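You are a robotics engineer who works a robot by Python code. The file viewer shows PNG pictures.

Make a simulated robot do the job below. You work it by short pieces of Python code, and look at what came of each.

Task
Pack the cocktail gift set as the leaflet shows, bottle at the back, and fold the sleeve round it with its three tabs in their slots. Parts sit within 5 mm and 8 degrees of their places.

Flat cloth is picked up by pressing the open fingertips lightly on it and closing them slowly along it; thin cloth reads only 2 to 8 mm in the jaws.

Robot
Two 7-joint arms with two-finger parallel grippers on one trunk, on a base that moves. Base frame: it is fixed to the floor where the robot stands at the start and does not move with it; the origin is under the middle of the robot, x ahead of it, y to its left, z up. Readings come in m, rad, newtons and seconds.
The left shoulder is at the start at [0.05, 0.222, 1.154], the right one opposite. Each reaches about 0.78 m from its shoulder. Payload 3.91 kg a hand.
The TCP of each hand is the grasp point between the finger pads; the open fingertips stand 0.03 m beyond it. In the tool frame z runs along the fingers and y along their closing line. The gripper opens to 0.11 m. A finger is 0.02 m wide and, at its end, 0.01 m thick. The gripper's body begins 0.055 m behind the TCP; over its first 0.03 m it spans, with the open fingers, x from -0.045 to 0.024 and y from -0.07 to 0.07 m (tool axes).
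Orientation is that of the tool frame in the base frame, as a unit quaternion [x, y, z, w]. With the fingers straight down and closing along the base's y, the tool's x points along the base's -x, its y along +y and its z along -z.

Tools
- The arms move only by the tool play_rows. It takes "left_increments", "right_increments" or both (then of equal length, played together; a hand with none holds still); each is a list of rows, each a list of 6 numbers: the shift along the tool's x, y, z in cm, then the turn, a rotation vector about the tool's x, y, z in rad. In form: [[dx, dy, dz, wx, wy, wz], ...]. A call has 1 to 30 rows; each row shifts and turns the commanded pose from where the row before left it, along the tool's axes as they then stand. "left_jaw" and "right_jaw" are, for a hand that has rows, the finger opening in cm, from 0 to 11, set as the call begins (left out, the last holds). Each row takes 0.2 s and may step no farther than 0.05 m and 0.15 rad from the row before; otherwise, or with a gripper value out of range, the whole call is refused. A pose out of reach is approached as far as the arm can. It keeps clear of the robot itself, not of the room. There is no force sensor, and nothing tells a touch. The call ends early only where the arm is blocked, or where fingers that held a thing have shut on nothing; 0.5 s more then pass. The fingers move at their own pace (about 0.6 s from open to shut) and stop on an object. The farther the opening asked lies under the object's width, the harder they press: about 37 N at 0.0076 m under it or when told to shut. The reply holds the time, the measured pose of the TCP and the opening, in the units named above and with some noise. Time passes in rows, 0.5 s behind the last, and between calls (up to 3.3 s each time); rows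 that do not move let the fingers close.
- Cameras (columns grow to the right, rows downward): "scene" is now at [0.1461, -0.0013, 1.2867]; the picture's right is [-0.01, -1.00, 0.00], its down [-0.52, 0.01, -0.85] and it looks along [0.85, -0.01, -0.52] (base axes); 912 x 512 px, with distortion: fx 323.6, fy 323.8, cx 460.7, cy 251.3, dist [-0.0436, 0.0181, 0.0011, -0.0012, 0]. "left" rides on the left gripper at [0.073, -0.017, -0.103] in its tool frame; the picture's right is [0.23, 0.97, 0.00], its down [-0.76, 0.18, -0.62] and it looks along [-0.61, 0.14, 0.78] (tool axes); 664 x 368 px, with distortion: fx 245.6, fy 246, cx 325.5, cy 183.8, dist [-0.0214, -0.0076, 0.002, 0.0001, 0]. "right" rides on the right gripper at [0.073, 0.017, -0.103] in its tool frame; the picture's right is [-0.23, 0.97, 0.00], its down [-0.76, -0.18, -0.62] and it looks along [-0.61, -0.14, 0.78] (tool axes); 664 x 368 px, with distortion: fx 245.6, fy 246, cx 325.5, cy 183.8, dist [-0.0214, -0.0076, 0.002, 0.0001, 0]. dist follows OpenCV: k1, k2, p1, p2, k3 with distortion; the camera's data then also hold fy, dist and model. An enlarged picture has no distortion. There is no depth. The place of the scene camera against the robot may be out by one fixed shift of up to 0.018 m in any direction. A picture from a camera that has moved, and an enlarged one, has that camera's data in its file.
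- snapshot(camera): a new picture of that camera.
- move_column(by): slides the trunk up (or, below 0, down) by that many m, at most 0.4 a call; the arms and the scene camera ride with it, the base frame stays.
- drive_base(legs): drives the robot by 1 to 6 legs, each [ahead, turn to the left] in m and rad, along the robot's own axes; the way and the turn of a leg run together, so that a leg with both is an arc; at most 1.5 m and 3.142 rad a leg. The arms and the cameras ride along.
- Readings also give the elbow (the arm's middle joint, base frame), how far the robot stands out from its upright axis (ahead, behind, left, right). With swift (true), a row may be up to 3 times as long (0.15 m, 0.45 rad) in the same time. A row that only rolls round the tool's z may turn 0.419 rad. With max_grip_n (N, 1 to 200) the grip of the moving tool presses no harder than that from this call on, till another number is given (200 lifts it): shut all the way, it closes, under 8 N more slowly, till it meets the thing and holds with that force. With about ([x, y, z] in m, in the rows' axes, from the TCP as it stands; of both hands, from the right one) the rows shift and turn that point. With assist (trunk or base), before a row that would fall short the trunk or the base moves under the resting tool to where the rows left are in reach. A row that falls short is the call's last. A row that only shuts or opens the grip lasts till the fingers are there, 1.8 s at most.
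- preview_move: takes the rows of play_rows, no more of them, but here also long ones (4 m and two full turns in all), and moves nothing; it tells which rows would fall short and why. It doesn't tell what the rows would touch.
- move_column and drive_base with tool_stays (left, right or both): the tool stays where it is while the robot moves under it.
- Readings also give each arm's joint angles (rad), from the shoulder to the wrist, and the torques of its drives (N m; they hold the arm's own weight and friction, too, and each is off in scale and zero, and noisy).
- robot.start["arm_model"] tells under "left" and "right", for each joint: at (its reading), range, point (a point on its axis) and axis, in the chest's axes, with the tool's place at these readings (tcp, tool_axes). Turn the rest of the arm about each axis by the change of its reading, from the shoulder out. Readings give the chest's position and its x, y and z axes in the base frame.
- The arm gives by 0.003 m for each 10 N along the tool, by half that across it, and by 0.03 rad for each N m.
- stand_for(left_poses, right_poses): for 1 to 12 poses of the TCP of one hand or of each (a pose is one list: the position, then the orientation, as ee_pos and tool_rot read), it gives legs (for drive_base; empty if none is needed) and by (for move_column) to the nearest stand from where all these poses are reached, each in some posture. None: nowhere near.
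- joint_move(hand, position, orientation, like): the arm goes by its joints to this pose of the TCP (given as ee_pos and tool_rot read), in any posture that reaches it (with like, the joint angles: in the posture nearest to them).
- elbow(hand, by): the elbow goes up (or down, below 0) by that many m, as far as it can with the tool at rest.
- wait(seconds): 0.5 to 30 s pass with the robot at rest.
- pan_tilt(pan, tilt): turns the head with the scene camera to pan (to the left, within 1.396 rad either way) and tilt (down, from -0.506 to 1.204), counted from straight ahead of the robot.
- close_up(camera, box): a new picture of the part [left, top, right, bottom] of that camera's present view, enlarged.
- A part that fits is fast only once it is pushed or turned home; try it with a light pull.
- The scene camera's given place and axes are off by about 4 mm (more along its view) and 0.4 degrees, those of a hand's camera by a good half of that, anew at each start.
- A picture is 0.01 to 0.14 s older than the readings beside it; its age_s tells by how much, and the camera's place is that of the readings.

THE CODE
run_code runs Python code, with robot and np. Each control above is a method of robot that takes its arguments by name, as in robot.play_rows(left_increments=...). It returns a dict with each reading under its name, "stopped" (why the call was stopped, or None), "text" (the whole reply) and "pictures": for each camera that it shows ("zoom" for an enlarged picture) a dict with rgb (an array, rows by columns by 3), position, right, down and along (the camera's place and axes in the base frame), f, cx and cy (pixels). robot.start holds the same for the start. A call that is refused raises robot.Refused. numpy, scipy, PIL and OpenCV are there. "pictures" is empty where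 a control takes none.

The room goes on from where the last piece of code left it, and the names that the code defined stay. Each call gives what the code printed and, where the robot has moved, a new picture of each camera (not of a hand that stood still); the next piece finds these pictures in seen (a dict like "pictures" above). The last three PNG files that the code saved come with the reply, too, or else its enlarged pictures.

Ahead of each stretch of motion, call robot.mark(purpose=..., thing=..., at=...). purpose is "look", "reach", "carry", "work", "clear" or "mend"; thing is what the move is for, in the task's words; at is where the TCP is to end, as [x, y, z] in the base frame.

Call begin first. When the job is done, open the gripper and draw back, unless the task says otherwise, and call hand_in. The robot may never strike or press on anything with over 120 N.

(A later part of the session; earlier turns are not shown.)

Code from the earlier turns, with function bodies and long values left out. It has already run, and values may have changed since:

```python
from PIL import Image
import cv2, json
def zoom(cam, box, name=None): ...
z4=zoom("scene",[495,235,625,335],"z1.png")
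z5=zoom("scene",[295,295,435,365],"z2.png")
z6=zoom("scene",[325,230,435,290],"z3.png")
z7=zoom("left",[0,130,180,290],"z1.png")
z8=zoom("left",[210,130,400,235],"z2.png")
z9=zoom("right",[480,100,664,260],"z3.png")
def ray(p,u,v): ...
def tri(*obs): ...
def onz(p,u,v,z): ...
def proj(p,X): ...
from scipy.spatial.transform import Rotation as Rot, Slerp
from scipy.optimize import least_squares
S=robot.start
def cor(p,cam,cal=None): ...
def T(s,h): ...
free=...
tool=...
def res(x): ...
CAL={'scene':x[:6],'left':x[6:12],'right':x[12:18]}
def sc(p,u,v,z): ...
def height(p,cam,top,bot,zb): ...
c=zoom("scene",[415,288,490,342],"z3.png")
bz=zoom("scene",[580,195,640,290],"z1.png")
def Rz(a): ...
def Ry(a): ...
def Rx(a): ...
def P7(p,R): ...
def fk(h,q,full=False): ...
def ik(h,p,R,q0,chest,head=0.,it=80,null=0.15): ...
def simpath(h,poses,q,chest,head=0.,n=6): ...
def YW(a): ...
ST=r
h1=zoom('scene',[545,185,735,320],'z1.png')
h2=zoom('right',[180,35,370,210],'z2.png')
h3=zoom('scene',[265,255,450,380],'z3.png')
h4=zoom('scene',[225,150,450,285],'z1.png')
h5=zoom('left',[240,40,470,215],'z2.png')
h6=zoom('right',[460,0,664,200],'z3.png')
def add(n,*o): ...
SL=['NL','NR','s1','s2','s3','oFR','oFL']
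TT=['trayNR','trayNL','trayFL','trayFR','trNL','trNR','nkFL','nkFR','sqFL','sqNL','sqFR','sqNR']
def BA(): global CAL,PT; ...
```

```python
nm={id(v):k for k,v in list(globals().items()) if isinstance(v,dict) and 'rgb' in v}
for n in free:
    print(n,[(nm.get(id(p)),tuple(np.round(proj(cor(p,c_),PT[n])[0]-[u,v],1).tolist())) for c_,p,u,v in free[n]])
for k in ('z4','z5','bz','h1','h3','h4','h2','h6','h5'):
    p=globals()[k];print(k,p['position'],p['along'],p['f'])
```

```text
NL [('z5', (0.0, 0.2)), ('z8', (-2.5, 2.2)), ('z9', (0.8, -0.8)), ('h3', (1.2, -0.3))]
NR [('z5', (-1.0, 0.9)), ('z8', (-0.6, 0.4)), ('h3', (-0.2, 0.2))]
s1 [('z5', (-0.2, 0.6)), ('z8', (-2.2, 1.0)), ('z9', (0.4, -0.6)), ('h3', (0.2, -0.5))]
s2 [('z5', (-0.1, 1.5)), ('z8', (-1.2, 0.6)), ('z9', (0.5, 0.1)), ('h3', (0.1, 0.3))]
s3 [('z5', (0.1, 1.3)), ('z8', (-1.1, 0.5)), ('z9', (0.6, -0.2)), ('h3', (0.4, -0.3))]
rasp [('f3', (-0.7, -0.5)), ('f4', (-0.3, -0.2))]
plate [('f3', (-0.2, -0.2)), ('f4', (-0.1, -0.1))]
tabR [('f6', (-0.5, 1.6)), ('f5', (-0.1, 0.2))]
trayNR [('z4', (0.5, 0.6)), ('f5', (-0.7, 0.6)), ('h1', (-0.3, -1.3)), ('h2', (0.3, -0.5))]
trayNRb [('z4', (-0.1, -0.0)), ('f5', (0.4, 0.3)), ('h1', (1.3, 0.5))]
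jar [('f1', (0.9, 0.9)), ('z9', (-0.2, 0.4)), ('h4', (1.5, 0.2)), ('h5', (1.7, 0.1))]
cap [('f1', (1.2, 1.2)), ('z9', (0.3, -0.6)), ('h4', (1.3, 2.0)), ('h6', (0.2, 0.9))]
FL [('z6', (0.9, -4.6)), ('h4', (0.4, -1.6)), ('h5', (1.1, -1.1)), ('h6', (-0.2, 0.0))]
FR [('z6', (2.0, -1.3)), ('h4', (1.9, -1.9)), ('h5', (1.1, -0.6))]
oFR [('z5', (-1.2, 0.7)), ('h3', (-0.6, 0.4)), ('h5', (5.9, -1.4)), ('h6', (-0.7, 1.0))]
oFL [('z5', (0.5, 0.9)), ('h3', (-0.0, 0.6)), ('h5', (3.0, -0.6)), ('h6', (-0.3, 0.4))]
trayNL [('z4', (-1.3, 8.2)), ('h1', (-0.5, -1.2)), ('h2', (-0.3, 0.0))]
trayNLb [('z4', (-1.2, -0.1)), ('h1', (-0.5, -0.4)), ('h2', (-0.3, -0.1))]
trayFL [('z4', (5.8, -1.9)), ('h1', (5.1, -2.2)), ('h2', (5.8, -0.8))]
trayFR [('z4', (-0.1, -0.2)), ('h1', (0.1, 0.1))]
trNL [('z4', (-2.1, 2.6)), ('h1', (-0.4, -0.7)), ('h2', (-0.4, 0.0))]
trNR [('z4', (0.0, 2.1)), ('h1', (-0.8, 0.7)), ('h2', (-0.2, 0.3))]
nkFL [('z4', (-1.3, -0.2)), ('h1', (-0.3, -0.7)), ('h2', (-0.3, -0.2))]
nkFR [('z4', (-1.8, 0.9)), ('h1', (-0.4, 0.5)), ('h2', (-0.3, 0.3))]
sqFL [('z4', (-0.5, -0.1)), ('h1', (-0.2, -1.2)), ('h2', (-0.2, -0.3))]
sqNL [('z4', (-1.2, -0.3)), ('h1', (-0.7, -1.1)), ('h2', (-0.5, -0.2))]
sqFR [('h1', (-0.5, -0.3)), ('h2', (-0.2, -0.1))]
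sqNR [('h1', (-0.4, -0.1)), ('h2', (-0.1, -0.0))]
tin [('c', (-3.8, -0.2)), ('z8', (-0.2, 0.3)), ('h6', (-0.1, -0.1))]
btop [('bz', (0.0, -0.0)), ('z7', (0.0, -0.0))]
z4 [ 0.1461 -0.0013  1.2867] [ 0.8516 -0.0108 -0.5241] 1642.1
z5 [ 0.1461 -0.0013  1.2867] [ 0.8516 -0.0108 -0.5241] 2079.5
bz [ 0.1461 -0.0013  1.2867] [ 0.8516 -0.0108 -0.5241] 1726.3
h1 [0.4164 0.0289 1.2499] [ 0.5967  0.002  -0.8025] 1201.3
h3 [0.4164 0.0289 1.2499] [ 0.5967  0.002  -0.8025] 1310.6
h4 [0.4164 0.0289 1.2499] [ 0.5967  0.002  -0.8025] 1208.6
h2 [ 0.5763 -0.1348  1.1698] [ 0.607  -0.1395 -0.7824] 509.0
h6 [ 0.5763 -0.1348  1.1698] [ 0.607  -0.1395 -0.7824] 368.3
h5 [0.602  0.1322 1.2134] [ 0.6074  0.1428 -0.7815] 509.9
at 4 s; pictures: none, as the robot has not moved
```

```python
free['trayFL'].pop();free['trayNL'].pop(0)
CMD={h:T(ST,h) for h in ('left','right')}
def dense(start,wps,blend):
    P=[np.array(start[0],float)]+[np.array(w[0],float) for w in wps];Rs=[start[1]]+[w[1] for w in wps]
    Q=[Rot.from_matrix(R).as_quat() for R in Rs]
    for i in range(1,len(Q)):
        if Q[i]@Q[i-1]<0:Q[i]=-Q[i]
    L=[max(np.linalg.norm(P[i+1]-P[i]),0.3*Rot.from_matrix(Rs[i+1]@Rs[i].T).magnitude(),1e-6) for i in range(len(wps))]
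    s=np.r_[0,np.cumsum(L)];V=np.c_[np.array(P),np.array(Q)];N=801
    u=np.linspace(0,s[-1],N);D=np.stack([np.interp(u,s,V[:,k]) for k in range(7)],1)
    w=int(min(blend/(s[-1]/(N-1)),N//3))
    if w>0 and len(wps)>1:
        E=np.r_[2*D[0]-D[w:0:-1],D,2*D[-1]-D[-2:-w-2:-1]];k=np.ones(2*w+1)/(2*w+1)
        D=np.stack([np.convolve(E[:,j],k,'valid') for j in range(7)],1)
    return D,s[-1]
def torows(start,poses):
    rows=[];p,R=start
    for p2,R2 in poses:
        rows.append([float(v) for v in np.r_[100*R.T@(p2-p),Rot.from_matrix(R.T@R2).as_rotvec()]]);p,R=p2,R2
    return rows
def plan(step=0.035,blend=0.03,n=None,**w):
    Ds={h:dense(CMD[h],w[h],blend) for h in w};L=max(d[1] for d in Ds.values())
    if n is None: n=max(2,int(np.ceil(L/step+1.5)))
    v=np.minimum(1,np.minimum(np.arange(n)+.8,n-np.arange(n)-.2)/2.2);f=np.cumsum(v)/v.sum()
    out={}
    for h,(D,_) in Ds.items():
        X=np.stack([np.interp(f,np.linspace(0,1,len(D)),D[:,k]) for k in range(7)],1)
        out[h]=[(x[:3],Rot.from_quat(x[3:]).as_matrix()) for x in X]
    return out
def report(r,hs=('left','right')):
    for h in hs:
        p,R=T(r,h);print(h,'pos',p,'err mm',np.round(1000*(p-CMD[h][0]),1),'rot deg',np.round(np.degrees(Rot.from_matrix(R@CMD[h][1].T).as_rotvec()),2),'open',r[h+'_opening'],'q',np.round(r[h+'_joint angles'],2),'tau',r[h+'_joint torques'])
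def run(poses,jaw=None,quiet=False,**kw):
    global ST
    n=len(next(iter(poses.values())))
    for i in range(0,n,30):
        a=dict(kw)
        for h in poses:
            a[h+'_increments']=torows(CMD[h],poses[h][i:i+30])
            if jaw and h in jaw and i==0:a[h+'_jaw']=jaw[h]
        r=robot.play_rows(**a);ST=r
        for h in poses: CMD[h]=poses[h][min(i+30,n)-1]
        if r['stopped']:
            print('STOPPED',r['stopped'],r['text']);report(r,list(poses))
            for h in poses: CMD[h]=T(r,h)
            raise RuntimeError('stopped')
    if not quiet: report(r,list(poses))
    return r
def prev(poses):
    a={h+'_increments':torows(CMD[h],poses[h][:30]) for h in poses};r=robot.preview_move(**a);print(r['text']);return r
def grip(h,cm,**kw): return run({h:[CMD[h]]},jaw={h:cm},**kw)
pg=np.array([0.7295,-0.2311,0.912])
pp=plan(right=[(pg+[0,0.004,0.04],YW(2.6)),(pg,YW(2.6))],left=[([0.70,0.385,1.02],YW(55))])
prev(pp)
robot.mark(purpose="reach",thing="tray",at=[0.7295,-0.2311,0.865])
r=run(pp,jaw={'right':3.6,'left':7.5});print(r['text'])
```

```text
every row is in reach
right pos [ 0.7297 -0.2332  0.9118] err mm [ 0.2 -2.1 -0.2] rot deg [0.11 0.23 0.04] open 0.0361 q [ 1.3   0.98 -1.4   1.81 -1.72  1.55 -2.37] tau [10.54, 1.27, 4.52, 0.68, 0.11, -0.01, 0.0]
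left pos [0.7002 0.3845 1.0204] err mm [ 0.2 -0.5  0.4] rot deg [ 0.15 -0.05 -0.33] open 0.0751 q [ 1.79  1.25 -1.65  1.84 -1.47  1.68 -1.6 ] tau [8.44, -3.33, 5.27, -0.08, 0.09, 0.08, -0.02]
t: 6.3
left_ee_pos: [0.7002, 0.3845, 1.0204]
left_tool_rot: [-0.459, 0.888, 0.001, 0.001]
left_opening: 0.0751
left_joint angles: [1.787, 1.248, -1.646, 1.838, -1.471, 1.679, -1.595]
left_joint torques: [8.44, -3.33, 5.27, -0.08, 0.09, 0.08, -0.02]
left_elbow: [0.4518, 0.5278, 1.1759]
right_ee_pos: [0.7297, -0.2332, 0.9118]
right_tool_rot: [-0.023, 1.0, 0.001, -0.002]
right_opening: 0.0361
right_joint angles: [1.304, 0.981, -1.4, 1.806, -1.723, 1.553, -2.372]
right_joint torques: [10.54, 1.27, 4.52, 0.68, 0.11, -0.01, 0.0]
right_elbow: [0.5192, -0.4294, 1.1069]
left joints allow a turn about the tool's z of: [1.396, -4.538]
right joints allow a turn about the tool's z of: [5.411, -0.524]
trunk travel left (down, up): [-0.396, 0.086]
robot x, y, heading: [0.293, 0.0309, 0.002]
stands out: [0.487, 0.293, 0.56, 0.525]
chest position: [0.2916, 0.0285, 1.1552]
chest axes: [[1.0, 0.0025, -0.0001], [-0.0025, 1.0, 0.0001], [0.0001, -0.0001, 1.0]]
head pan, tilt: [0.0, 0.932]
at 6 s; pictures: scene, right, left
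```

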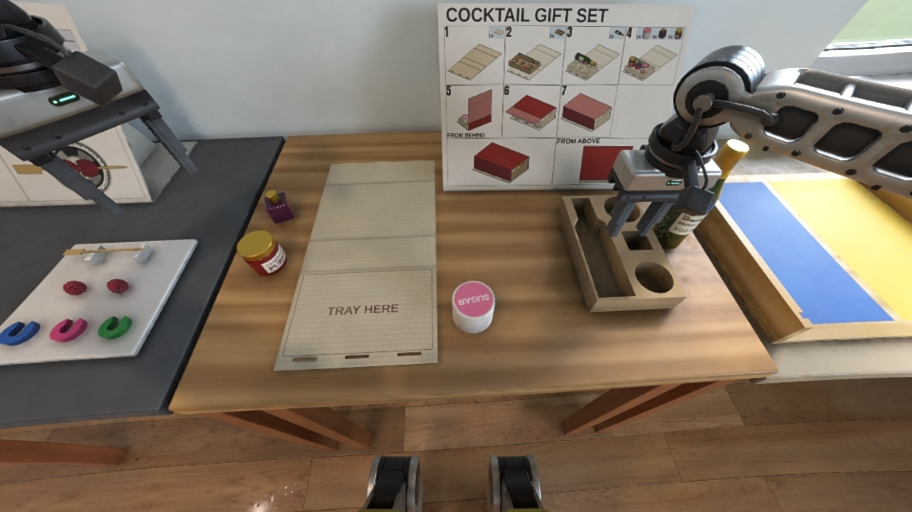

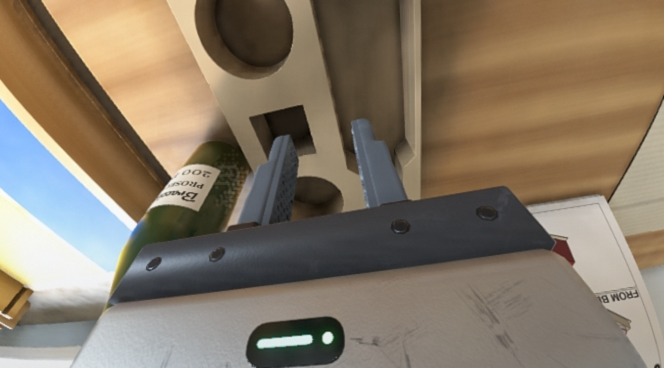

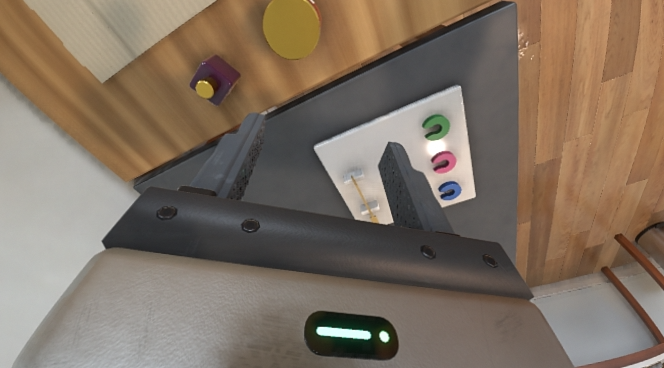

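```python
def overlay(p,cam,polys,name,col=(0,255,0),scale=1):
    im=np.ascontiguousarray(p['rgb']).copy()
    if scale!=1: im=cv2.resize(im,None,fx=scale,fy=scale,interpolation=cv2.INTER_CUBIC)
    for X in polys:
        uv=(proj(cor(p,cam),np.array(X))+.5)*scale-.5
        if len(uv)==1: cv2.circle(im,tuple(np.round(uv[0]*16).astype(int).tolist()),48,col,1,cv2.LINE_AA,4)
        else: cv2.polylines(im,[np.round(uv*16).astype(np.int32)],True,col,1,cv2.LINE_AA,4)
    Image.fromarray(im).save(name)
def tips(s,h):
    p,R=T(s,h);o=s[h+'_opening']/2
    return [[p+R@np.array([x,sg*(o+y),.03]) for x,y in((-.01,0),(.01,0),(.01,.01),(-.01,.01))] for sg in(1,-1)]
i1=zoom('right',[170,30,440,215]);overlay(i1,'right',[[PT[k] for k in('sqFL','sqNL','sqNR','sqFR')]]+tips(ST,'right'),'z1.png')
i2=zoom('scene',[580,130,780,290]);overlay(i2,'scene',[[PT[k] for k in('sqFL','sqNL','sqNR','sqFR')],[PT['btop']]]+tips(ST,'right'),'z2.png')
i3=zoom('left',[80,0,340,125]);overlay(i3,'left',[[PT[k]] for k in('jar','cap','FL')]+tips(ST,'left'),'z3.png')
```

```text
at 6 s; pictures: z1.png, z2.png, z3.png
```

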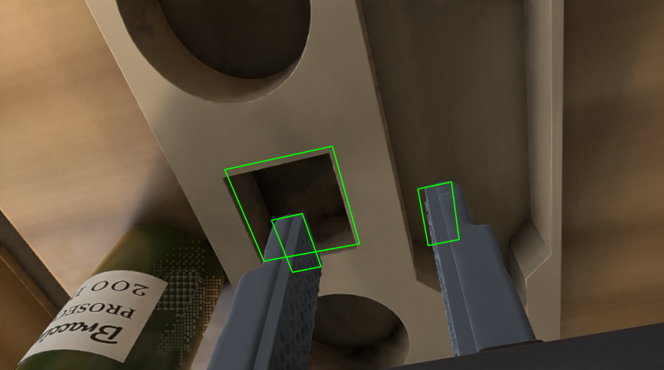

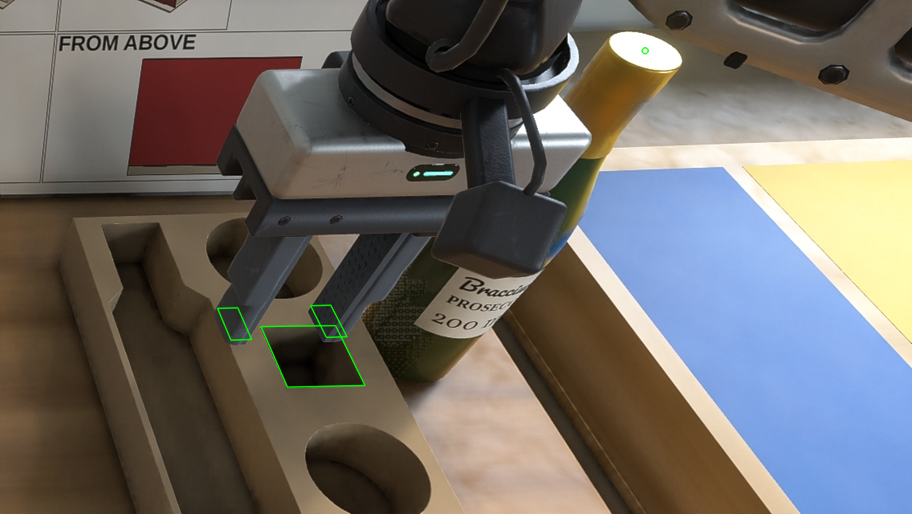

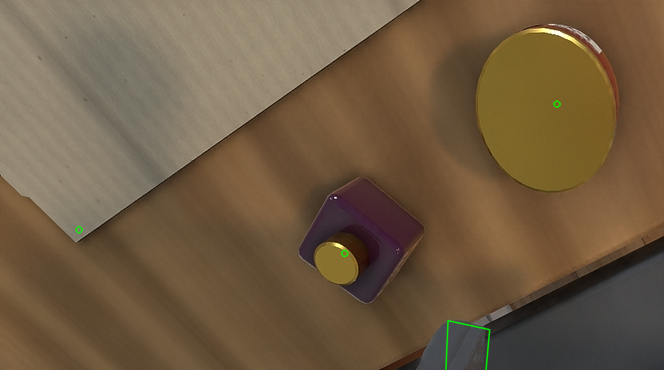

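```python
add('sqNR',('right',i1,223,178));add('sqNL',('right',i1,330,152));add('sqFL',('right',i1,357,249))
add('btop',('scene',i2,646,51))
add('jar',('left',i3,546,112));add('cap',('left',i3,336,263));add('FL',('left',i3,76,241))
add('trSR',('right',i1,416,283),('scene',h1,318,143))
SL=['NL','NR','s1','s2','s3','oFR','oFL']
S2=ST
tool2=[(S2,'right','scene',i2,236,329,[0,.018+.005,.03]),(S2,'right','scene',i2,325,326,[0,-.018-.005,.03])]
def BA(show=True):
    global CAL,PT,BO
    names=list(free);X0=np.array([PT[n] if n in PT else tri(*[(cor(p,c),u,v) for c,p,u,v in free[n]])[0] for n in names])
    old=lambda p,c: np.linalg.norm(np.array(p['position'])-S['pictures'][c]['position'])<.003
    def res(x,pr_=False):
        cal={'scene':x[:6],'left':x[6:12],'right':x[12:18]};g=x[18:23];b=x[23:26];X=dict(zip(names,x[26:].reshape(-1,3)));cc={}
        B=Rz(np.degrees(b[2]))
        def C(p,c):
            if id(p) not in cc: cc[id(p)]=(cor(p,c,cal),old(p,c))
            return cc[id(p)]
        r=list(x[:3]/.01)+list(x[3:6]/.006)+list(x[6:9]/.002)+list(x[9:12]/.0035)+list(x[12:15]/.002)+list(x[15:18]/.0035)+list(b/.01)
        for n in names:
            ee=[]
            for c,p,u,v in free[n]:
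                q,o_=C(p,c);Y=B@X[n]+[b[0],b[1],0] if o_ else X[n]
                e=(proj(q,Y)[0]-[u,v])/p['f']/.002;r+=list(e);ee.append((nm.get(id(p)),np.round(e,1).tolist()))
            if pr_:print(n,X[n],[e for e in ee if max(map(abs,e[1]))>1.2])
        for h,c,p,u,v,fn in tool:
            t,R=T(S,h);r+=list((proj(C(p,c)[0],t+R@np.array(fn(g)))[0]-[u,v])/p['f']/.005)
        for s_,h,c,p,u,v,pt in tool2:
            t,R=T(s_,h);r+=list((proj(C(p,c)[0],t+R@np.array(pt))[0]-[u,v])/p['f']/.003)
        for G in (SL,TT):
            z=np.array([X[n][2] for n in G]);r+=list((z-z.mean())/.0002)
        return np.array(r)
    o=least_squares(res,np.r_[CAL['scene'],CAL['left'],CAL['right'],.01,.024,-.06,.05,.03,0,0,0,X0.ravel()],x_scale=.01,loss='soft_l1',max_nfev=20)
    x=o.x;print(x[:18].reshape(3,6),x[18:26],o.cost,len(o.fun),np.abs(o.fun).max())
    CAL={'scene':x[:6],'left':x[6:12],'right':x[12:18]};PT=dict(zip(names,x[26:].reshape(-1,3)));BO=x[23:26]
    if show:res(x,True)
nm={id(v):k for k,v in list(globals().items()) if isinstance(v,dict) and 'rgb' in v}
BA()
```

```text
[[ 0.0077  0.0025 -0.0021  0.0018  0.0054 -0.0019]
 [-0.001  -0.0002 -0.0029 -0.0098 -0.0012  0.    ]
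 [ 0.0014  0.0007 -0.0001 -0.0073  0.0035  0.0012]] [ 0.0093  0.0233 -0.0635  0.0455  0.0251  0.0035  0.0006 -0.0005] 45.39141746155362 284 5.697775508169631
NL [0.5379 0.2653 0.8187] [('z8', [-1.8, 1.1])]
NR [0.5505 0.0495 0.8187] []
s1 [0.554  0.2284 0.8187] [('z8', [-1.5, 0.5])]
s2 [0.5579 0.1584 0.8187] []
s3 [0.5623 0.0884 0.8187] []
rasp [0.6369 0.5787 0.8504] []
plate [0.5344 0.6407 0.8378] []
tabR [ 0.5414 -0.4146  0.8129] []
trayNR [ 0.6317 -0.302   0.8534] []
trayNRb [ 0.6313 -0.3023  0.8187] []
jar [0.709  0.3279 0.8715] [('h5', [1.3, 1.4]), ('i3', [1.5, -0.1])]
cap [0.8177 0.3426 0.8702] [('h6', [0.9, 3.6])]
FL [0.9579 0.2907 0.8218] [('h5', [1.7, -0.5])]
FR [0.9734 0.0743 0.8208] []
oFR [0.6994 0.0658 0.8187] [('h5', [5.7, -1.0]), ('h6', [-1.1, 1.7])]
oFL [0.687  0.2674 0.8187] [('h5', [2.2, -0.1])]
trayNL [ 0.6252 -0.1699  0.8534] []
trayNLb [ 0.6247 -0.1704  0.8191] []
trayFL [ 0.8323 -0.1599  0.8535] []
trayFR [ 0.8388 -0.2927  0.8535] []
trNL [ 0.6297 -0.1731  0.8535] []
trNR [ 0.6322 -0.2276  0.8535] []
nkFL [ 0.8273 -0.1746  0.8535] []
nkFR [ 0.8287 -0.2071  0.8535] []
sqFL [ 0.7533 -0.2421  0.8535] []
sqNL [ 0.7137 -0.2434  0.8534] []
sqFR [ 0.7534 -0.2811  0.8535] []
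sqNR [ 0.7158 -0.2828  0.8534] [('h2', [0.2, 1.8])]
tin [0.6193 0.0026 0.8672] []
btop [ 0.7664 -0.3385  1.0087] []
trSR [ 0.7738 -0.2214  0.8537] [('h1', [-0.2, -1.6])]
at 6 s; pictures: none, as the robot has not moved
```

```python
def anchor(*hs):
    for h in hs: CMD[h]=T(ST,h)
anchor('right')
pg=np.array([0.7328,-0.2331,0.865])
robot.mark(purpose="reach",thing="tray",at=pg.tolist())
run(plan(right=[(pg,YW(2.8))],step=0.02))
r=grip('right',0,max_grip_n=30)
G_tray=ST
```

```text
right pos [ 0.7329 -0.2324  0.8661] err mm [0.1 0.7 1.1] rot deg [ 0.01 -0.23 -0.16] open 0.0361 q [ 1.22  0.96 -1.44  1.76 -1.8   1.45 -2.38] tau [10.33, 1.41, 4.47, 1.08, 0.02, -0.08, 0.03]
right pos [ 0.7329 -0.2324  0.866 ] err mm [0.1 0.7 1. ] rot deg [ 0.01 -0.23 -0.16] open 0.019 q [ 1.22  0.96 -1.44  1.76 -1.8   1.45 -2.38] tau [10.59, 0.99, 4.4, 0.99, 0.06, -0.02, 0.03]
at 9 s; pictures: scene, right
```

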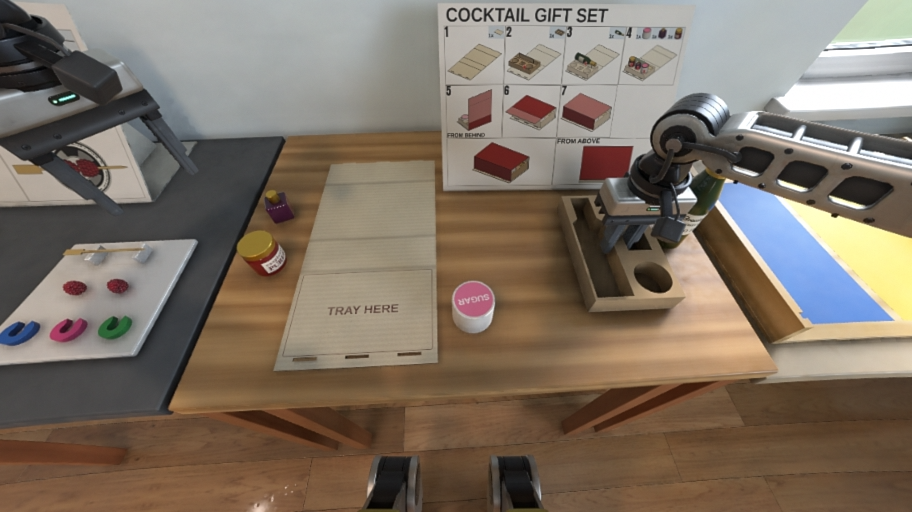

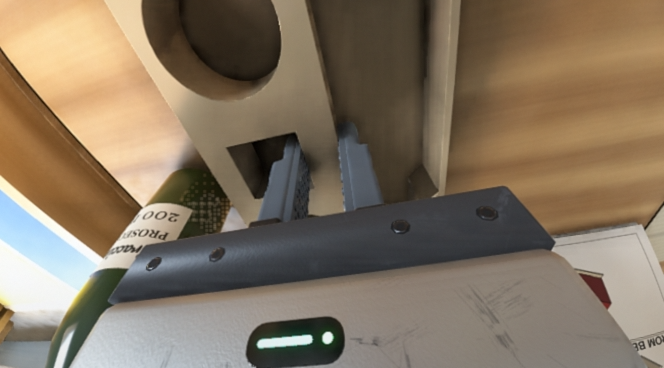

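```python
zs=0.8187
OL=np.array([sc(h3,148,416,zs),sc(h3,766.5,382,zs),sc(h3,763,56.5,zs),sc(h3,239,81,zs)]);print(OL,OL.mean(0))
d=OL[0]-OL[1]+OL[3]-OL[2];e=OL[3]-OL[0]+OL[2]-OL[1];print(np.degrees(np.arctan2(-d[0],d[1])),np.degrees(np.arctan2(e[1],e[0])))
YS=3.6;EX=Rz(YS)[:,0];EY=Rz(YS)[:,1];EZ=np.array([0,0,1.])
TC=OL.mean(0)
pt=TC-0.0015*EX;pt[2]=0.866+0.003+0.014
pp=plan(right=[([0.7328,-0.225,0.915],YW(2.8)),([0.72,-0.15,0.955],YW(-12)),([0.645,0.10,0.955],YW(-78)),([pt[0],pt[1],0.93],YW(YS-90)),(pt,YW(YS-90))],blend=0.025)
prev(pp)
robot.mark(purpose="carry",thing="tray",at=[pt[0],pt[1],0.868])
r=run(pp)
j1=zoom('scene',[265,235,465,380],'z1.png')
```

```text
[[0.557  0.2598 0.8187]
 [0.5691 0.0571 0.8187]
 [0.6998 0.0655 0.8187]
 [0.6873 0.2682 0.8187]] [0.6283 0.1626 0.8187]
3.4706126032553857 3.674277369238756
every row is in reach
right pos [0.6268 0.1638 0.8829] err mm [-0.   1.3 -0.1] rot deg [ 0.09 -0.4  -0.04] open 0.019 q [ 1.27 -0.16 -1.55  1.46 -1.88  1.6  -0.02] tau [10.97, -2.78, 4.65, 1.67, 0.11, -0.01, -0.03]
at 13 s; pictures: scene, right, z1.png
```

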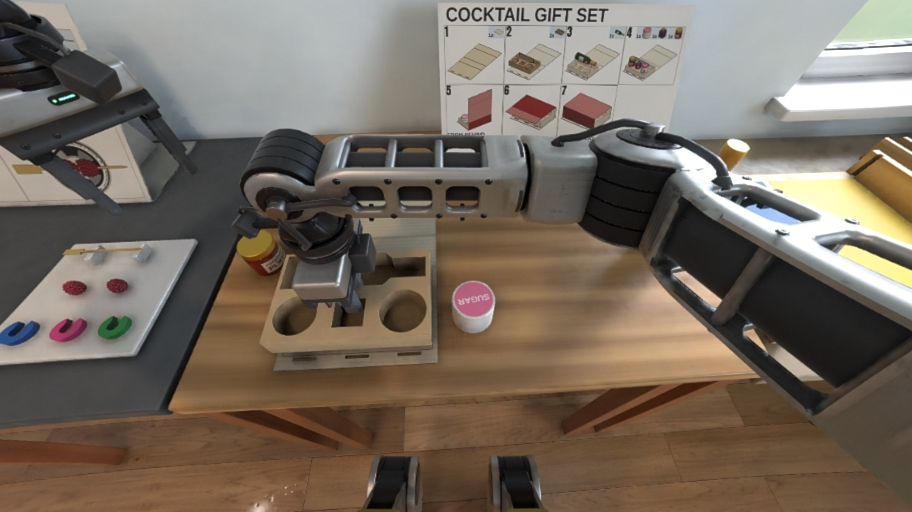

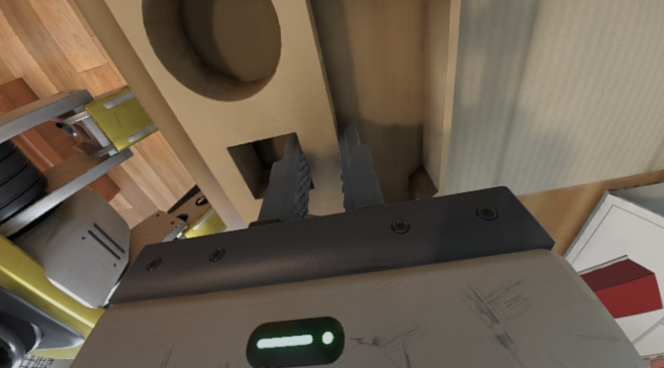

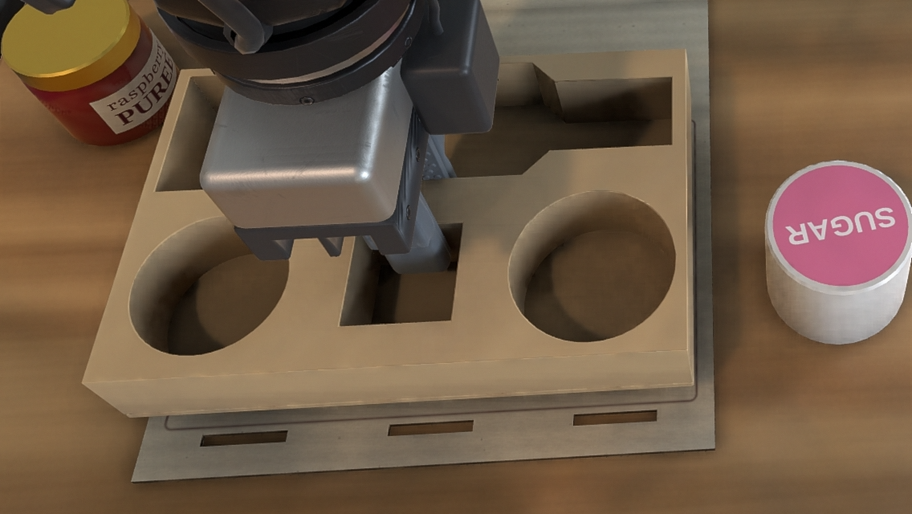

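```python
for zt in (0.8695,0.8705):
    C4=np.array([sc(j1,*uv,zt) for uv in((82,383),(687,349),(685,50),(181,69))]);print(C4,C4.mean(0),'sleeve-frame',(C4-TC)@Rz(YS))
for zb in (0.8335,0.836): print([(sc(j1,*uv,zb)-TC)@Rz(YS) for uv in((129,417),(694,385))])
print([(sc(j1,*uv,zs)-TC)@Rz(YS) for uv in((163,430),(696,400),(132,481),(715,448),(244,438),(431,428),(615,417))])
```

```text
[[0.5559 0.2652 0.8695]
 [0.569  0.0575 0.8695]
 [0.7011 0.0661 0.8695]
 [0.69   0.2748 0.8695]] [0.629  0.1659 0.8695] sleeve-frame [[-0.0658  0.1069  0.0508]
 [-0.0658 -0.1012  0.0508]
 [ 0.0665 -0.1009  0.0508]
 [ 0.0686  0.1081  0.0508]]
[[0.5555 0.2645 0.8705]
 [0.5686 0.0574 0.8705]
 [0.7003 0.066  0.8705]
 [0.6892 0.2742 0.8705]] [0.6284 0.1655 0.8705] sleeve-frame [[-0.0662  0.1063  0.0518]
 [-0.0662 -0.1013  0.0518]
 [ 0.0658 -0.101   0.0518]
 [ 0.0678  0.1075  0.0518]]
[array([-0.0651,  0.1077,  0.0148]), array([-0.0653, -0.1013,  0.0148])]
[array([-0.0661,  0.1063,  0.0173]), array([-0.0662, -0.1015,  0.0173])]
[array([-0.0653,  0.1017,  0.    ]), array([-0.0657, -0.1011,  0.    ]), array([-0.0839,  0.108 ,  0.    ]), array([-0.0846, -0.1081,  0.    ]), array([-0.0702,  0.0703,  0.    ]), array([-0.0706,  0.    ,  0.    ]), array([-0.0705, -0.07  ,  0.    ])]
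at 13 s; pictures: none, as the robot has not moved
```

```python
p,R=CMD['right'];p1=p-0.0028*EY+[0,0,-0.008];p2=p-0.0028*EY+[0,0,-0.0152]
robot.mark(purpose="carry",thing="tray",at=p2.tolist())
run(plan(right=[(p1,R),(p2,R)],n=4,blend=0.003))
robot.mark(purpose="clear",thing="tray",at=p2.tolist())
r=grip('right',3.6)
j2=zoom('scene',[265,235,465,380],'z1.png')
```

```text
right pos [0.6274 0.1607 0.867 ] err mm [ 0.4  1.  -0.8] rot deg [ 0.01 -0.32 -0.04] open 0.019 q [ 1.25 -0.15 -1.57  1.45 -1.9   1.58 -0.03] tau [10.55, -3.53, 4.04, 1.35, 0.09, 0.05, -0.09]
right pos [0.626  0.1607 0.866 ] err mm [-1.   1.  -1.8] rot deg [-0.08 -0.08 -0.11] open 0.036 q [ 1.25 -0.16 -1.58  1.45 -1.9   1.58 -0.03] tau [10.59, -2.8, 4.2, 1.81, 0.01, -0.09, 0.01]
at 14 s; pictures: scene, right, z1.png
```

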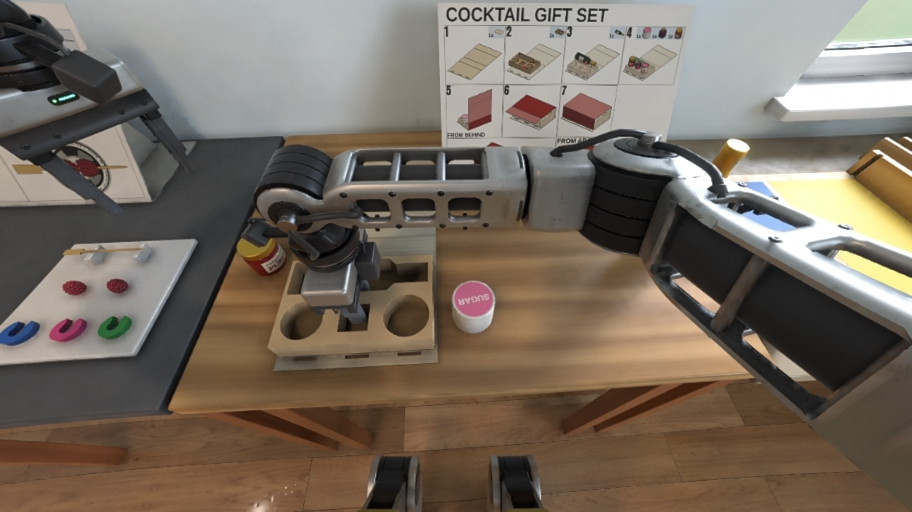

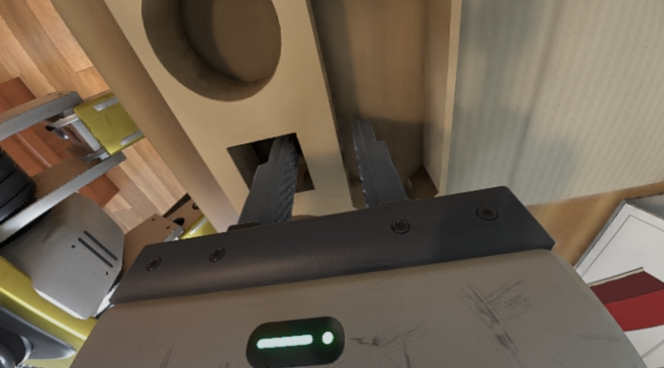

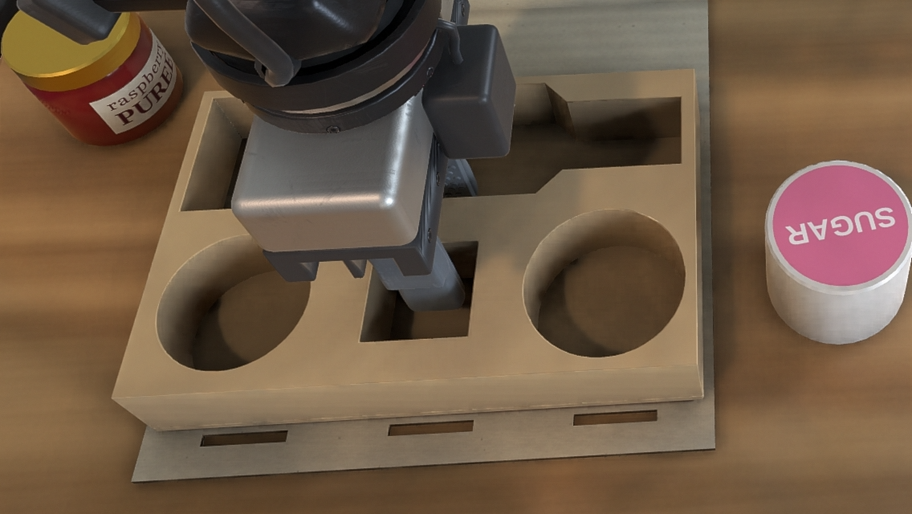

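```python
def sf(X): return (np.array(X)-TC)@Rz(YS)
def wf(x,y,z): return np.r_[(TC+x*EX+y*EY)[:2],z]
print([sf(sc(j2,*uv,zs)) for uv in((156,432),(704,399))])
ZR=0.8548
print(np.array([sf(sc(j2,*uv,ZR)) for uv in((111,398),(698,366),(695,69),(204,91),(181,211),(212,98),(681,96),(681,163),(563,169),(536,193),(545,84),(568,101),(360,343),(468,336),(478,240))]))
def oncyl(q,u,v,C,r):
    o,d=ray(q,u,v);a=d[:2]@d[:2];w=o[:2]-C[:2];b=w@d[:2];D=b*b-a*(w@w-r*r)
    X=o+d*(-b-np.sqrt(max(D,0)))/a;return round(float(np.degrees(np.arctan2(X[1]-C[1],X[0]-C[0]))%360),1),round(float(X[2]),4),D>0
def sil(q,u,v,C):
    o,d=ray(q,u,v);w=o[:2]-C[:2];s=-(w@d[:2])/(d[:2]@d[:2]);X=o+s*d;return round(float(np.linalg.norm(X[:2]-C[:2])),4),round(float(X[2]),4)
B0=PT['btop'];q=cor(h1,'scene')
print('sil',[sil(q,*uv,B0) for uv in((497,163),(560,82),(590,43),(620,3),(600,232),(660,167),(735,86),(760,48),(778,2))])
print('label',[oncyl(q,*uv,B0,.025) for uv in((620,100),(561,173),(600,143),(583,168),(636,176),(646,173),(668,154))])
q=cor(i2,'scene');print([oncyl(q,*uv,B0,.025) for uv in((415,323),(449,299),(505,307))],[sil(q,*uv,B0) for uv in((611,39),(681,64),(606,156),(580,218),(545,265))])
q=cor(z7,'left');print([oncyl(q,*uv,B0,.025) for uv in((323,163),(281,199))])
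J0=PT['jar'];q=cor(h4,'scene');print('jar',[oncyl(q,*uv,J0,.0255) for uv in((170,435),(196,467))],[sil(q,*uv,J0) for uv in((155,470),(262,395),(79,385),(208,325))])
q=cor(h5,'left');print([oncyl(q,*uv,J0,.0255) for uv in((488,108),(498,118),(449,153),(458,167))])
q=cor(h6,'right');print([oncyl(q,*uv,J0,.0255) for uv in((596,123),(637,129),(643,59))])
q=cor(z9,'right');print([oncyl(q,*uv,J0,.0255) for uv in((418,197),(447,216))])
k1=zoom('scene',[560,25,690,90],'z1.png')
```

```text
[array([-0.0659,  0.1043,  0.    ]), array([-0.0655, -0.1041,  0.    ])]
[[-0.0659  0.1041  0.0361]
 [-0.0664 -0.1041  0.0361]
 [ 0.0672 -0.1041  0.0361]
 [ 0.0675  0.1045  0.0361]
 [ 0.0092  0.0991  0.0361]
 [ 0.0637  0.1003  0.0361]
 [ 0.0533 -0.098   0.0361]
 [ 0.02   -0.098   0.0361]
 [ 0.0199 -0.0502  0.0361]
 [ 0.0093 -0.0401  0.0361]
 [ 0.0629 -0.0399  0.0361]
 [ 0.0535 -0.0502  0.0361]
 [-0.0503  0.0194  0.0361]
 [-0.0499 -0.0197  0.0361]
 [-0.0104 -0.0192  0.0361]]
sil [(0.0268, 0.826), (0.0258, 0.8799), (0.0255, 0.903), (0.0254, 0.9248), (0.0248, 0.8208), (0.0251, 0.866), (0.0255, 0.9147), (0.0231, 0.9331), (0.0173, 0.952)]
label [(127.7, 0.9027, np.True_), (127.9, 0.8579, np.True_), (137.7, 0.8806, np.True_), (140.2, 0.8657, np.True_), (187.5, 0.8672, np.True_), (197.0, 0.8681, np.True_), (205.8, 0.8785, np.True_)]
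[(127.9, 0.8585, np.True_), (139.5, 0.8809, np.True_), (206.1, 0.8791, np.True_)] [(0.013, 1.008), (0.0125, 1.0091), (0.0138, 0.9634), (0.0224, 0.9332), (0.0247, 0.9046)]
[(123.1, 0.8585, np.True_), (122.6, 0.904, np.True_)]
jar [(198.7, 0.8515, np.True_), (197.3, 0.8284, np.True_)] [(0.0254, 0.818), (0.0252, 0.8224), (0.0246, 0.8772), (0.0244, 0.8709)]
[(203.2, 0.8279, np.True_), (203.1, 0.8494, np.True_), (324.6, 0.8104, np.False_), (324.5, 0.8374, np.False_)]
[(315.6, 0.8253, np.True_), (317.6, 0.8508, np.True_), (207.9, 0.8239, np.True_)]
[(208.0, 0.8277, np.True_), (208.5, 0.8526, np.True_)]
at 14 s; pictures: z1.png
```

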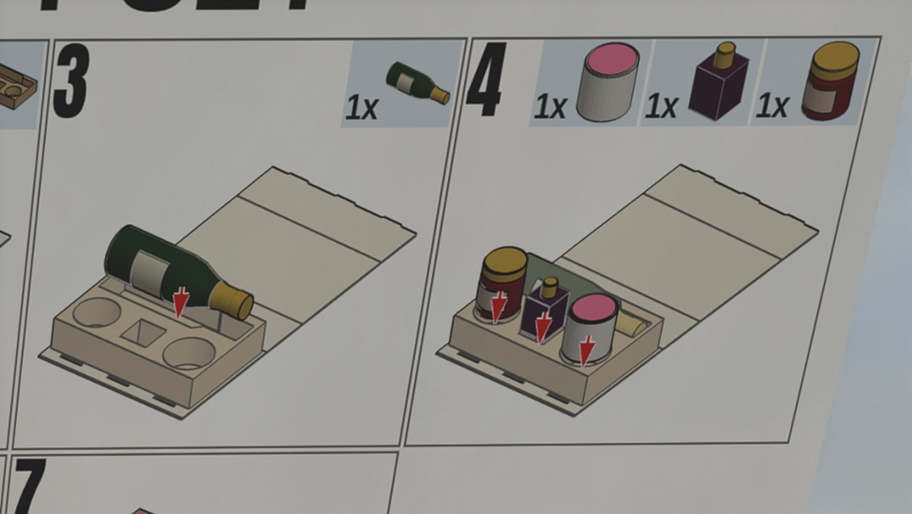

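```python
def depth(p,cam,top,bot,zt):
    q=cor(p,cam);A=onz(q,*top,zt);o,d=ray(q,*bot);s=((A-o)[:2]@d[:2])/(d[:2]@d[:2]);return zt-(o+s*d)[2]
print('depth',depth(h1,'scene',(256,52),(235,99),.8535),depth(h1,'scene',(318,143),(292,187),.8535),depth(h1,'scene',(467,175),(437,219),.8535))
PHI=20
Rb=Rz(YS)@Rx(PHI-90)@YW(-90);Rp=Rz(YS)@Rx(PHI)@YW(-90)
tipb=np.r_[B0[:2],0.902]-0.004*EY
pb=tipb-0.03*Rb[:,2];pre=pb+0.045*EY+[0,0,0.012]
p,R=CMD['right']
robot.mark(purpose="clear",thing="tray",at=(p+[0,0,.04]).tolist())
run(plan(right=[(p+[0,0,.04],R)],n=2))
anchor('right')
pp=plan(right=[([0.64,0.14,0.965],YW(YS-90)),([0.73,-0.13,0.96],Rz(YS)@Rx(-42)@YW(-90)),(pre+0.04*EY+[0,0,.012],Rz(YS)@Rx(-66)@YW(-90)),(pre,Rb)])
r=prev(pp)
if 'every row' in r['text']:
    robot.mark(purpose="reach",thing="bottle",at=pb.tolist())
    r=run(pp,jaw={'right':7.5});print(r['right_elbow'])
```

```text
depth 0.031683567895587794 0.030897941390523376 0.03035638466630808
right pos [0.6278 0.161  0.9087] err mm [0.8 1.3 0.9] rot deg [ 0.09 -0.24 -0.11] open 0.036 q [ 1.31 -0.15 -1.51  1.49 -1.83  1.65 -0.  ] tau [11.31, -3.0, 4.47, 0.88, 0.14, 0.09, -0.03]
every row is in reach
right pos [ 0.7616 -0.2695  0.9247] err mm [-0.4 -0.1  0.4] rot deg [ 0.11 -0.23  0.02] open 0.0752 q [ 1.76  0.25 -2.48  1.52 -1.82  1.85 -0.41] tau [13.35, -1.11, 1.93, -1.63, -0.24, 0.87, 0.02]
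[0.6307, -0.2525, 1.1937]
at 19 s; pictures: scene, right
```

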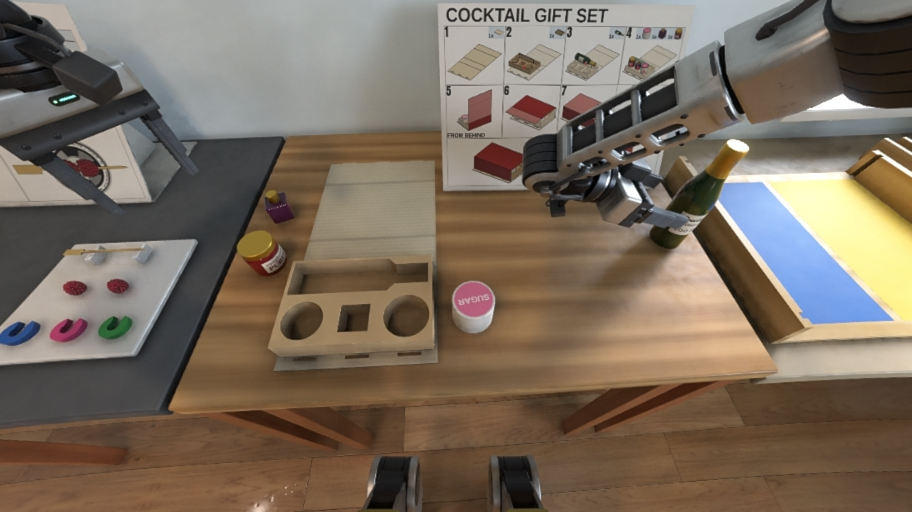

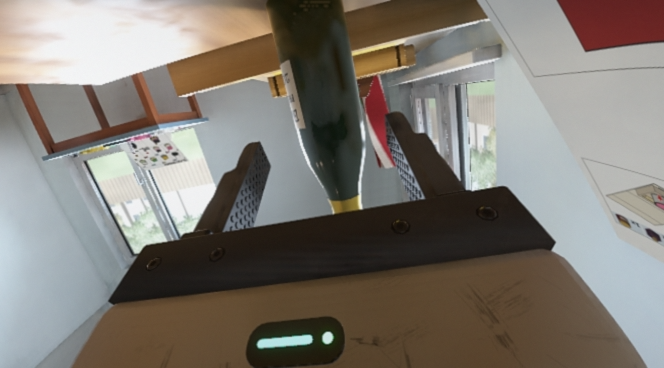

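```python
def circ(C,r,ax=(0,0,1),n=40):
    ax=np.array(ax,float);u=np.cross(ax,[1,0,0] if abs(ax[0])<.9 else [0,1,0]);u/=np.linalg.norm(u);v=np.cross(ax,u)
    return [np.array(C)+r*(np.cos(t)*u+np.sin(t)*v) for t in np.linspace(0,2*np.pi,n,endpoint=False)]
bm=[circ(np.r_[B0[:2],z],r_) for z,r_ in((.819,.025),(.858,.025),(.903,.025),(.963,.0135),(1.0087,.0125))]
k2=zoom('right',[200,0,460,230]);overlay(k2,'right',bm+tips(ST,'right'),'z1.png',scale=1.4)
k3=zoom('scene',[590,130,780,260]);overlay(k3,'scene',bm+tips(ST,'right'),'z2.png')
PJ=wf(-0.0302,0.0665,ZR);PS=wf(-0.0302,-0.0685,ZR);PQ=wf(-0.0302,0,ZR)
k4=zoom('scene',[262,250,450,375]);overlay(k4,'scene',[circ(PJ,.028),circ(PS,.030),[wf(.0095,.0995,ZR),wf(.0635,.0995,ZR),wf(.0635,-.04,ZR),wf(.0533,-.05,ZR),wf(.0533,-.098,ZR),wf(.02,-.098,ZR),wf(.02,-.05,ZR),wf(.0095,-.04,ZR)]],'z3.png')
```

```text
at 19 s; pictures: z1.png, z2.png, z3.png
```

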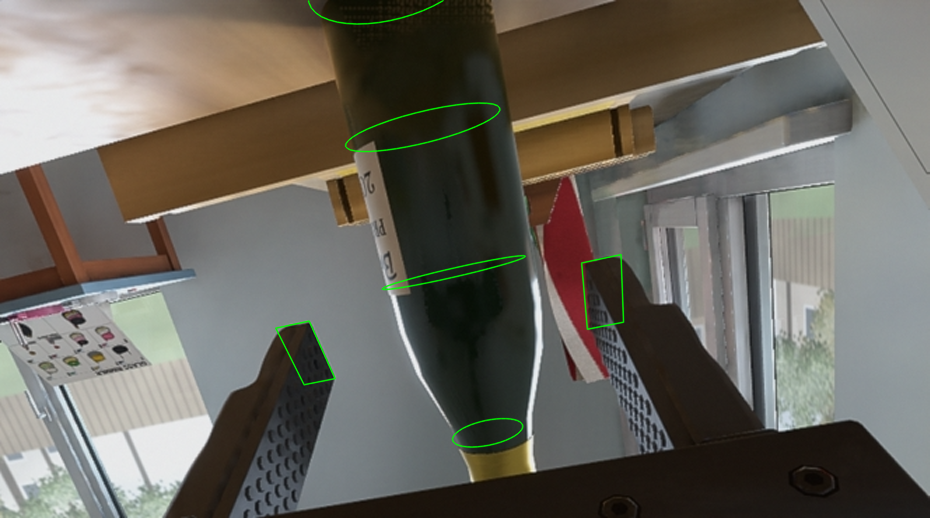

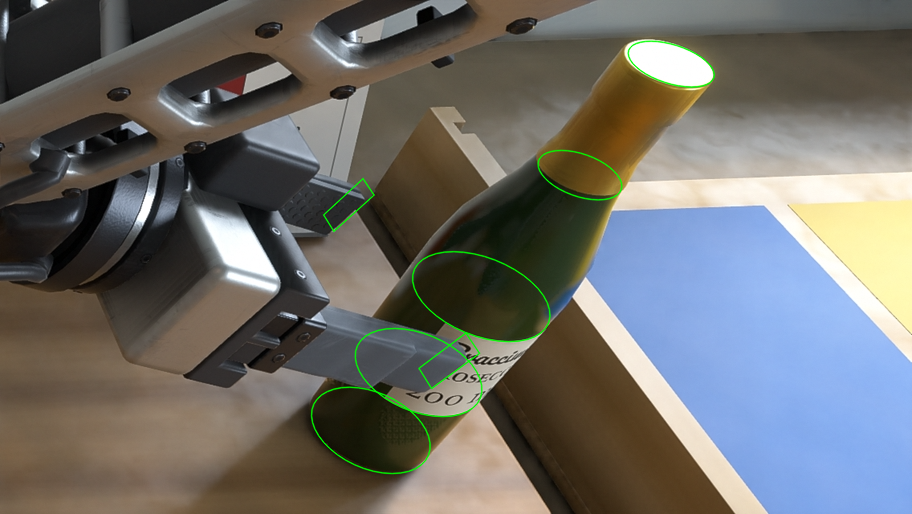

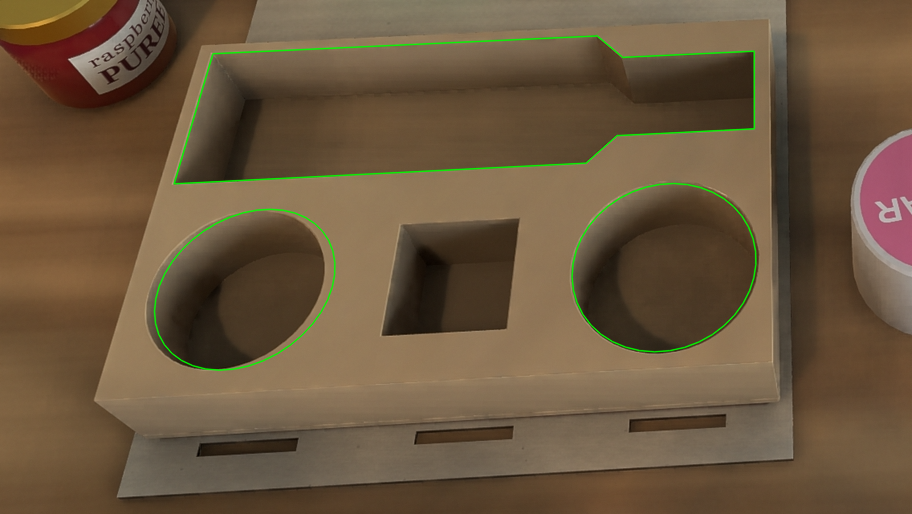

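```python
PJ=wf(-0.0302,0.0695,ZR)
anchor('right')
pb2=pb+0.002*EX
robot.mark(purpose="reach",thing="bottle",at=pb2.tolist())
run(plan(right=[(pb2,Rb)],step=0.02))
r=grip('right',0,max_grip_n=35)
G_b=ST
k2=zoom('right',[200,0,460,230]);overlay(k2,'right',bm+tips(ST,'right'),'z1.png',scale=1.4)
k3=zoom('scene',[590,130,780,260]);overlay(k3,'scene',bm+tips(ST,'right'),'z2.png')
```

```text
right pos [ 0.7671 -0.3137  0.9129] err mm [0.3 0.5 0.6] rot deg [-0.43  0.45 -0.26] open 0.0752 q [ 1.74  0.35 -2.49  1.5  -1.93  1.82 -0.47] tau [12.69, -1.12, 1.84, -2.04, -0.41, 0.94, -0.02]
right pos [ 0.7672 -0.3138  0.9128] err mm [0.4 0.4 0.5] rot deg [-0.43  0.35 -0.39] open 0.0497 q [ 1.74  0.35 -2.49  1.5  -1.93  1.82 -0.47] tau [13.2, -1.27, 1.98, -1.7, -0.31, 0.83, 0.0]
at 21 s; pictures: scene, right, z1.png, z2.png
```

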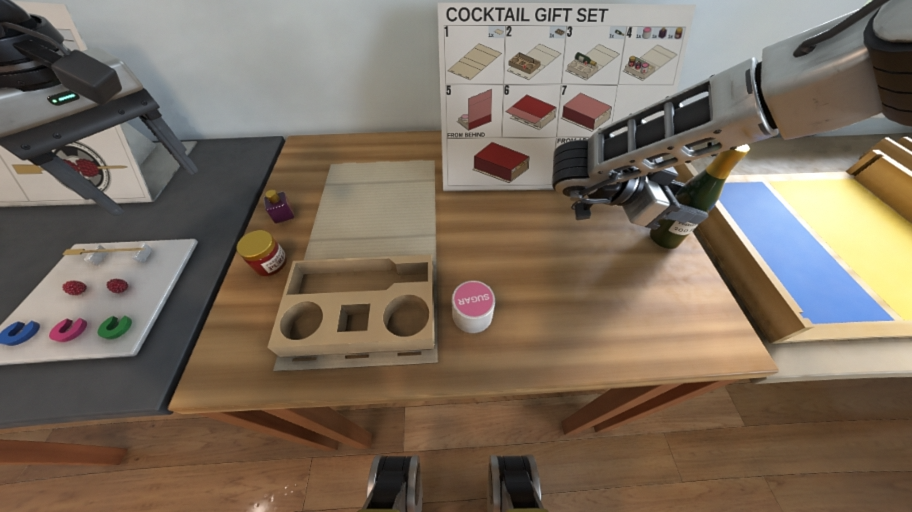

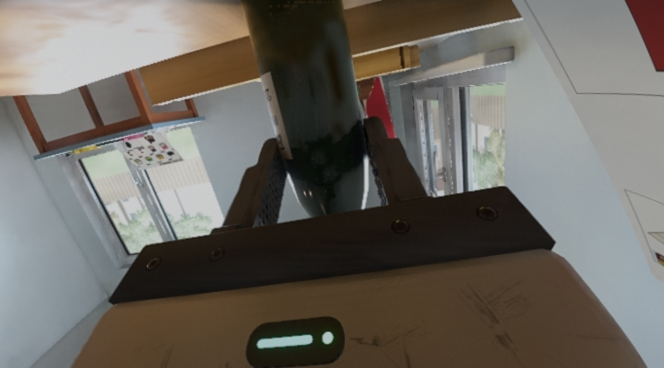

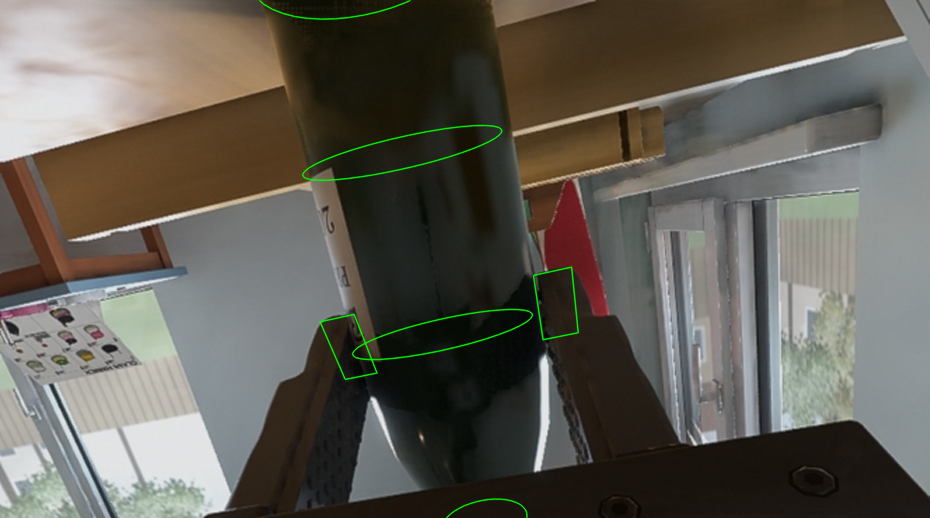

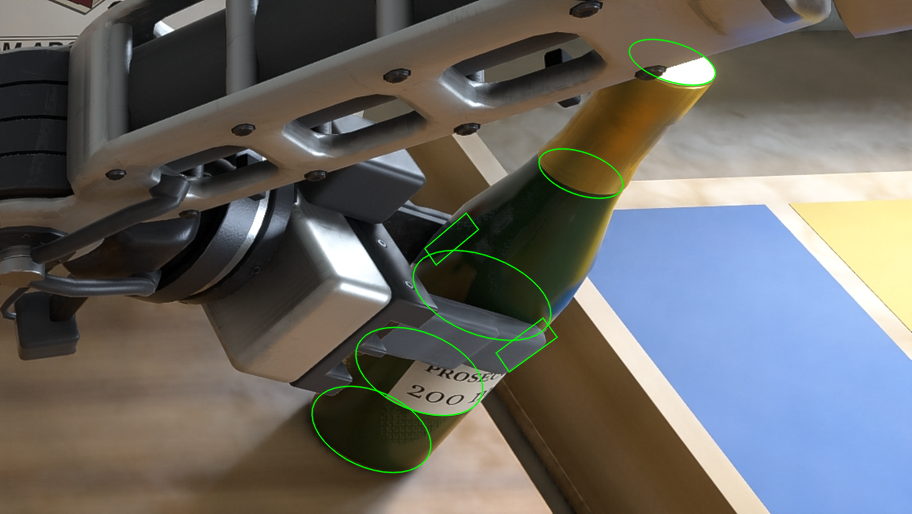

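```python
p,R=T(G_b,'right');cb=R.T@(np.r_[B0[:2],0.902]-p);cb[1]=0;print(cb)
def bpose(C,R): return (np.array(C)-R@cb,R)
Cg=CMD['right'][0]+Rb@cb
Ct=wf(0.0365,0.0117,0.890)
pp=plan(right=[bpose(Cg+[0,0.003,0.04],Rb),bpose([0.73,-0.16,0.965],Rz(YS)@Rx(-35)@YW(-90)),bpose(Ct-0.03*EY+[0,0,.045],Rz(YS)@Rx(PHI-4)@YW(-90)),bpose(Ct+[0,0,.02],Rp),bpose(Ct,Rp)],step=0.032,blend=0.02)
r=prev(pp)
if 'every row' in r['text']:
    robot.mark(purpose="carry",thing="bottle",at=(bpose(Ct,Rp)[0]-[0,0,.027]).tolist())
    r=run(pp)
def bmodel(C,ax): return [circ(C+ax*(z-.902),r_,ax) for z,r_ in((.817,.024),(.858,.025),(.903,.025),(.963,.0135),(1.0087,.0125))]
p,R=T(ST,'right')
k4=zoom('scene',[262,215,450,345]);overlay(k4,'scene',bmodel(p+R@cb,-EY)+tips(ST,'right'),'z1.png')
```

```text
[0.0019 0.     0.0268]
every row is in reach
right pos [0.6661 0.1666 0.9116] err mm [ 1.4  1.  -2.9] rot deg [-0.46  0.34  0.  ] open 0.0497 q [ 1.54  0.02 -1.74  1.55 -1.55  1.06 -0.12] tau [13.62, -0.5, 6.41, 0.18, 0.17, -0.6, -0.01]
at 26 s; pictures: scene, right, z1.png
```

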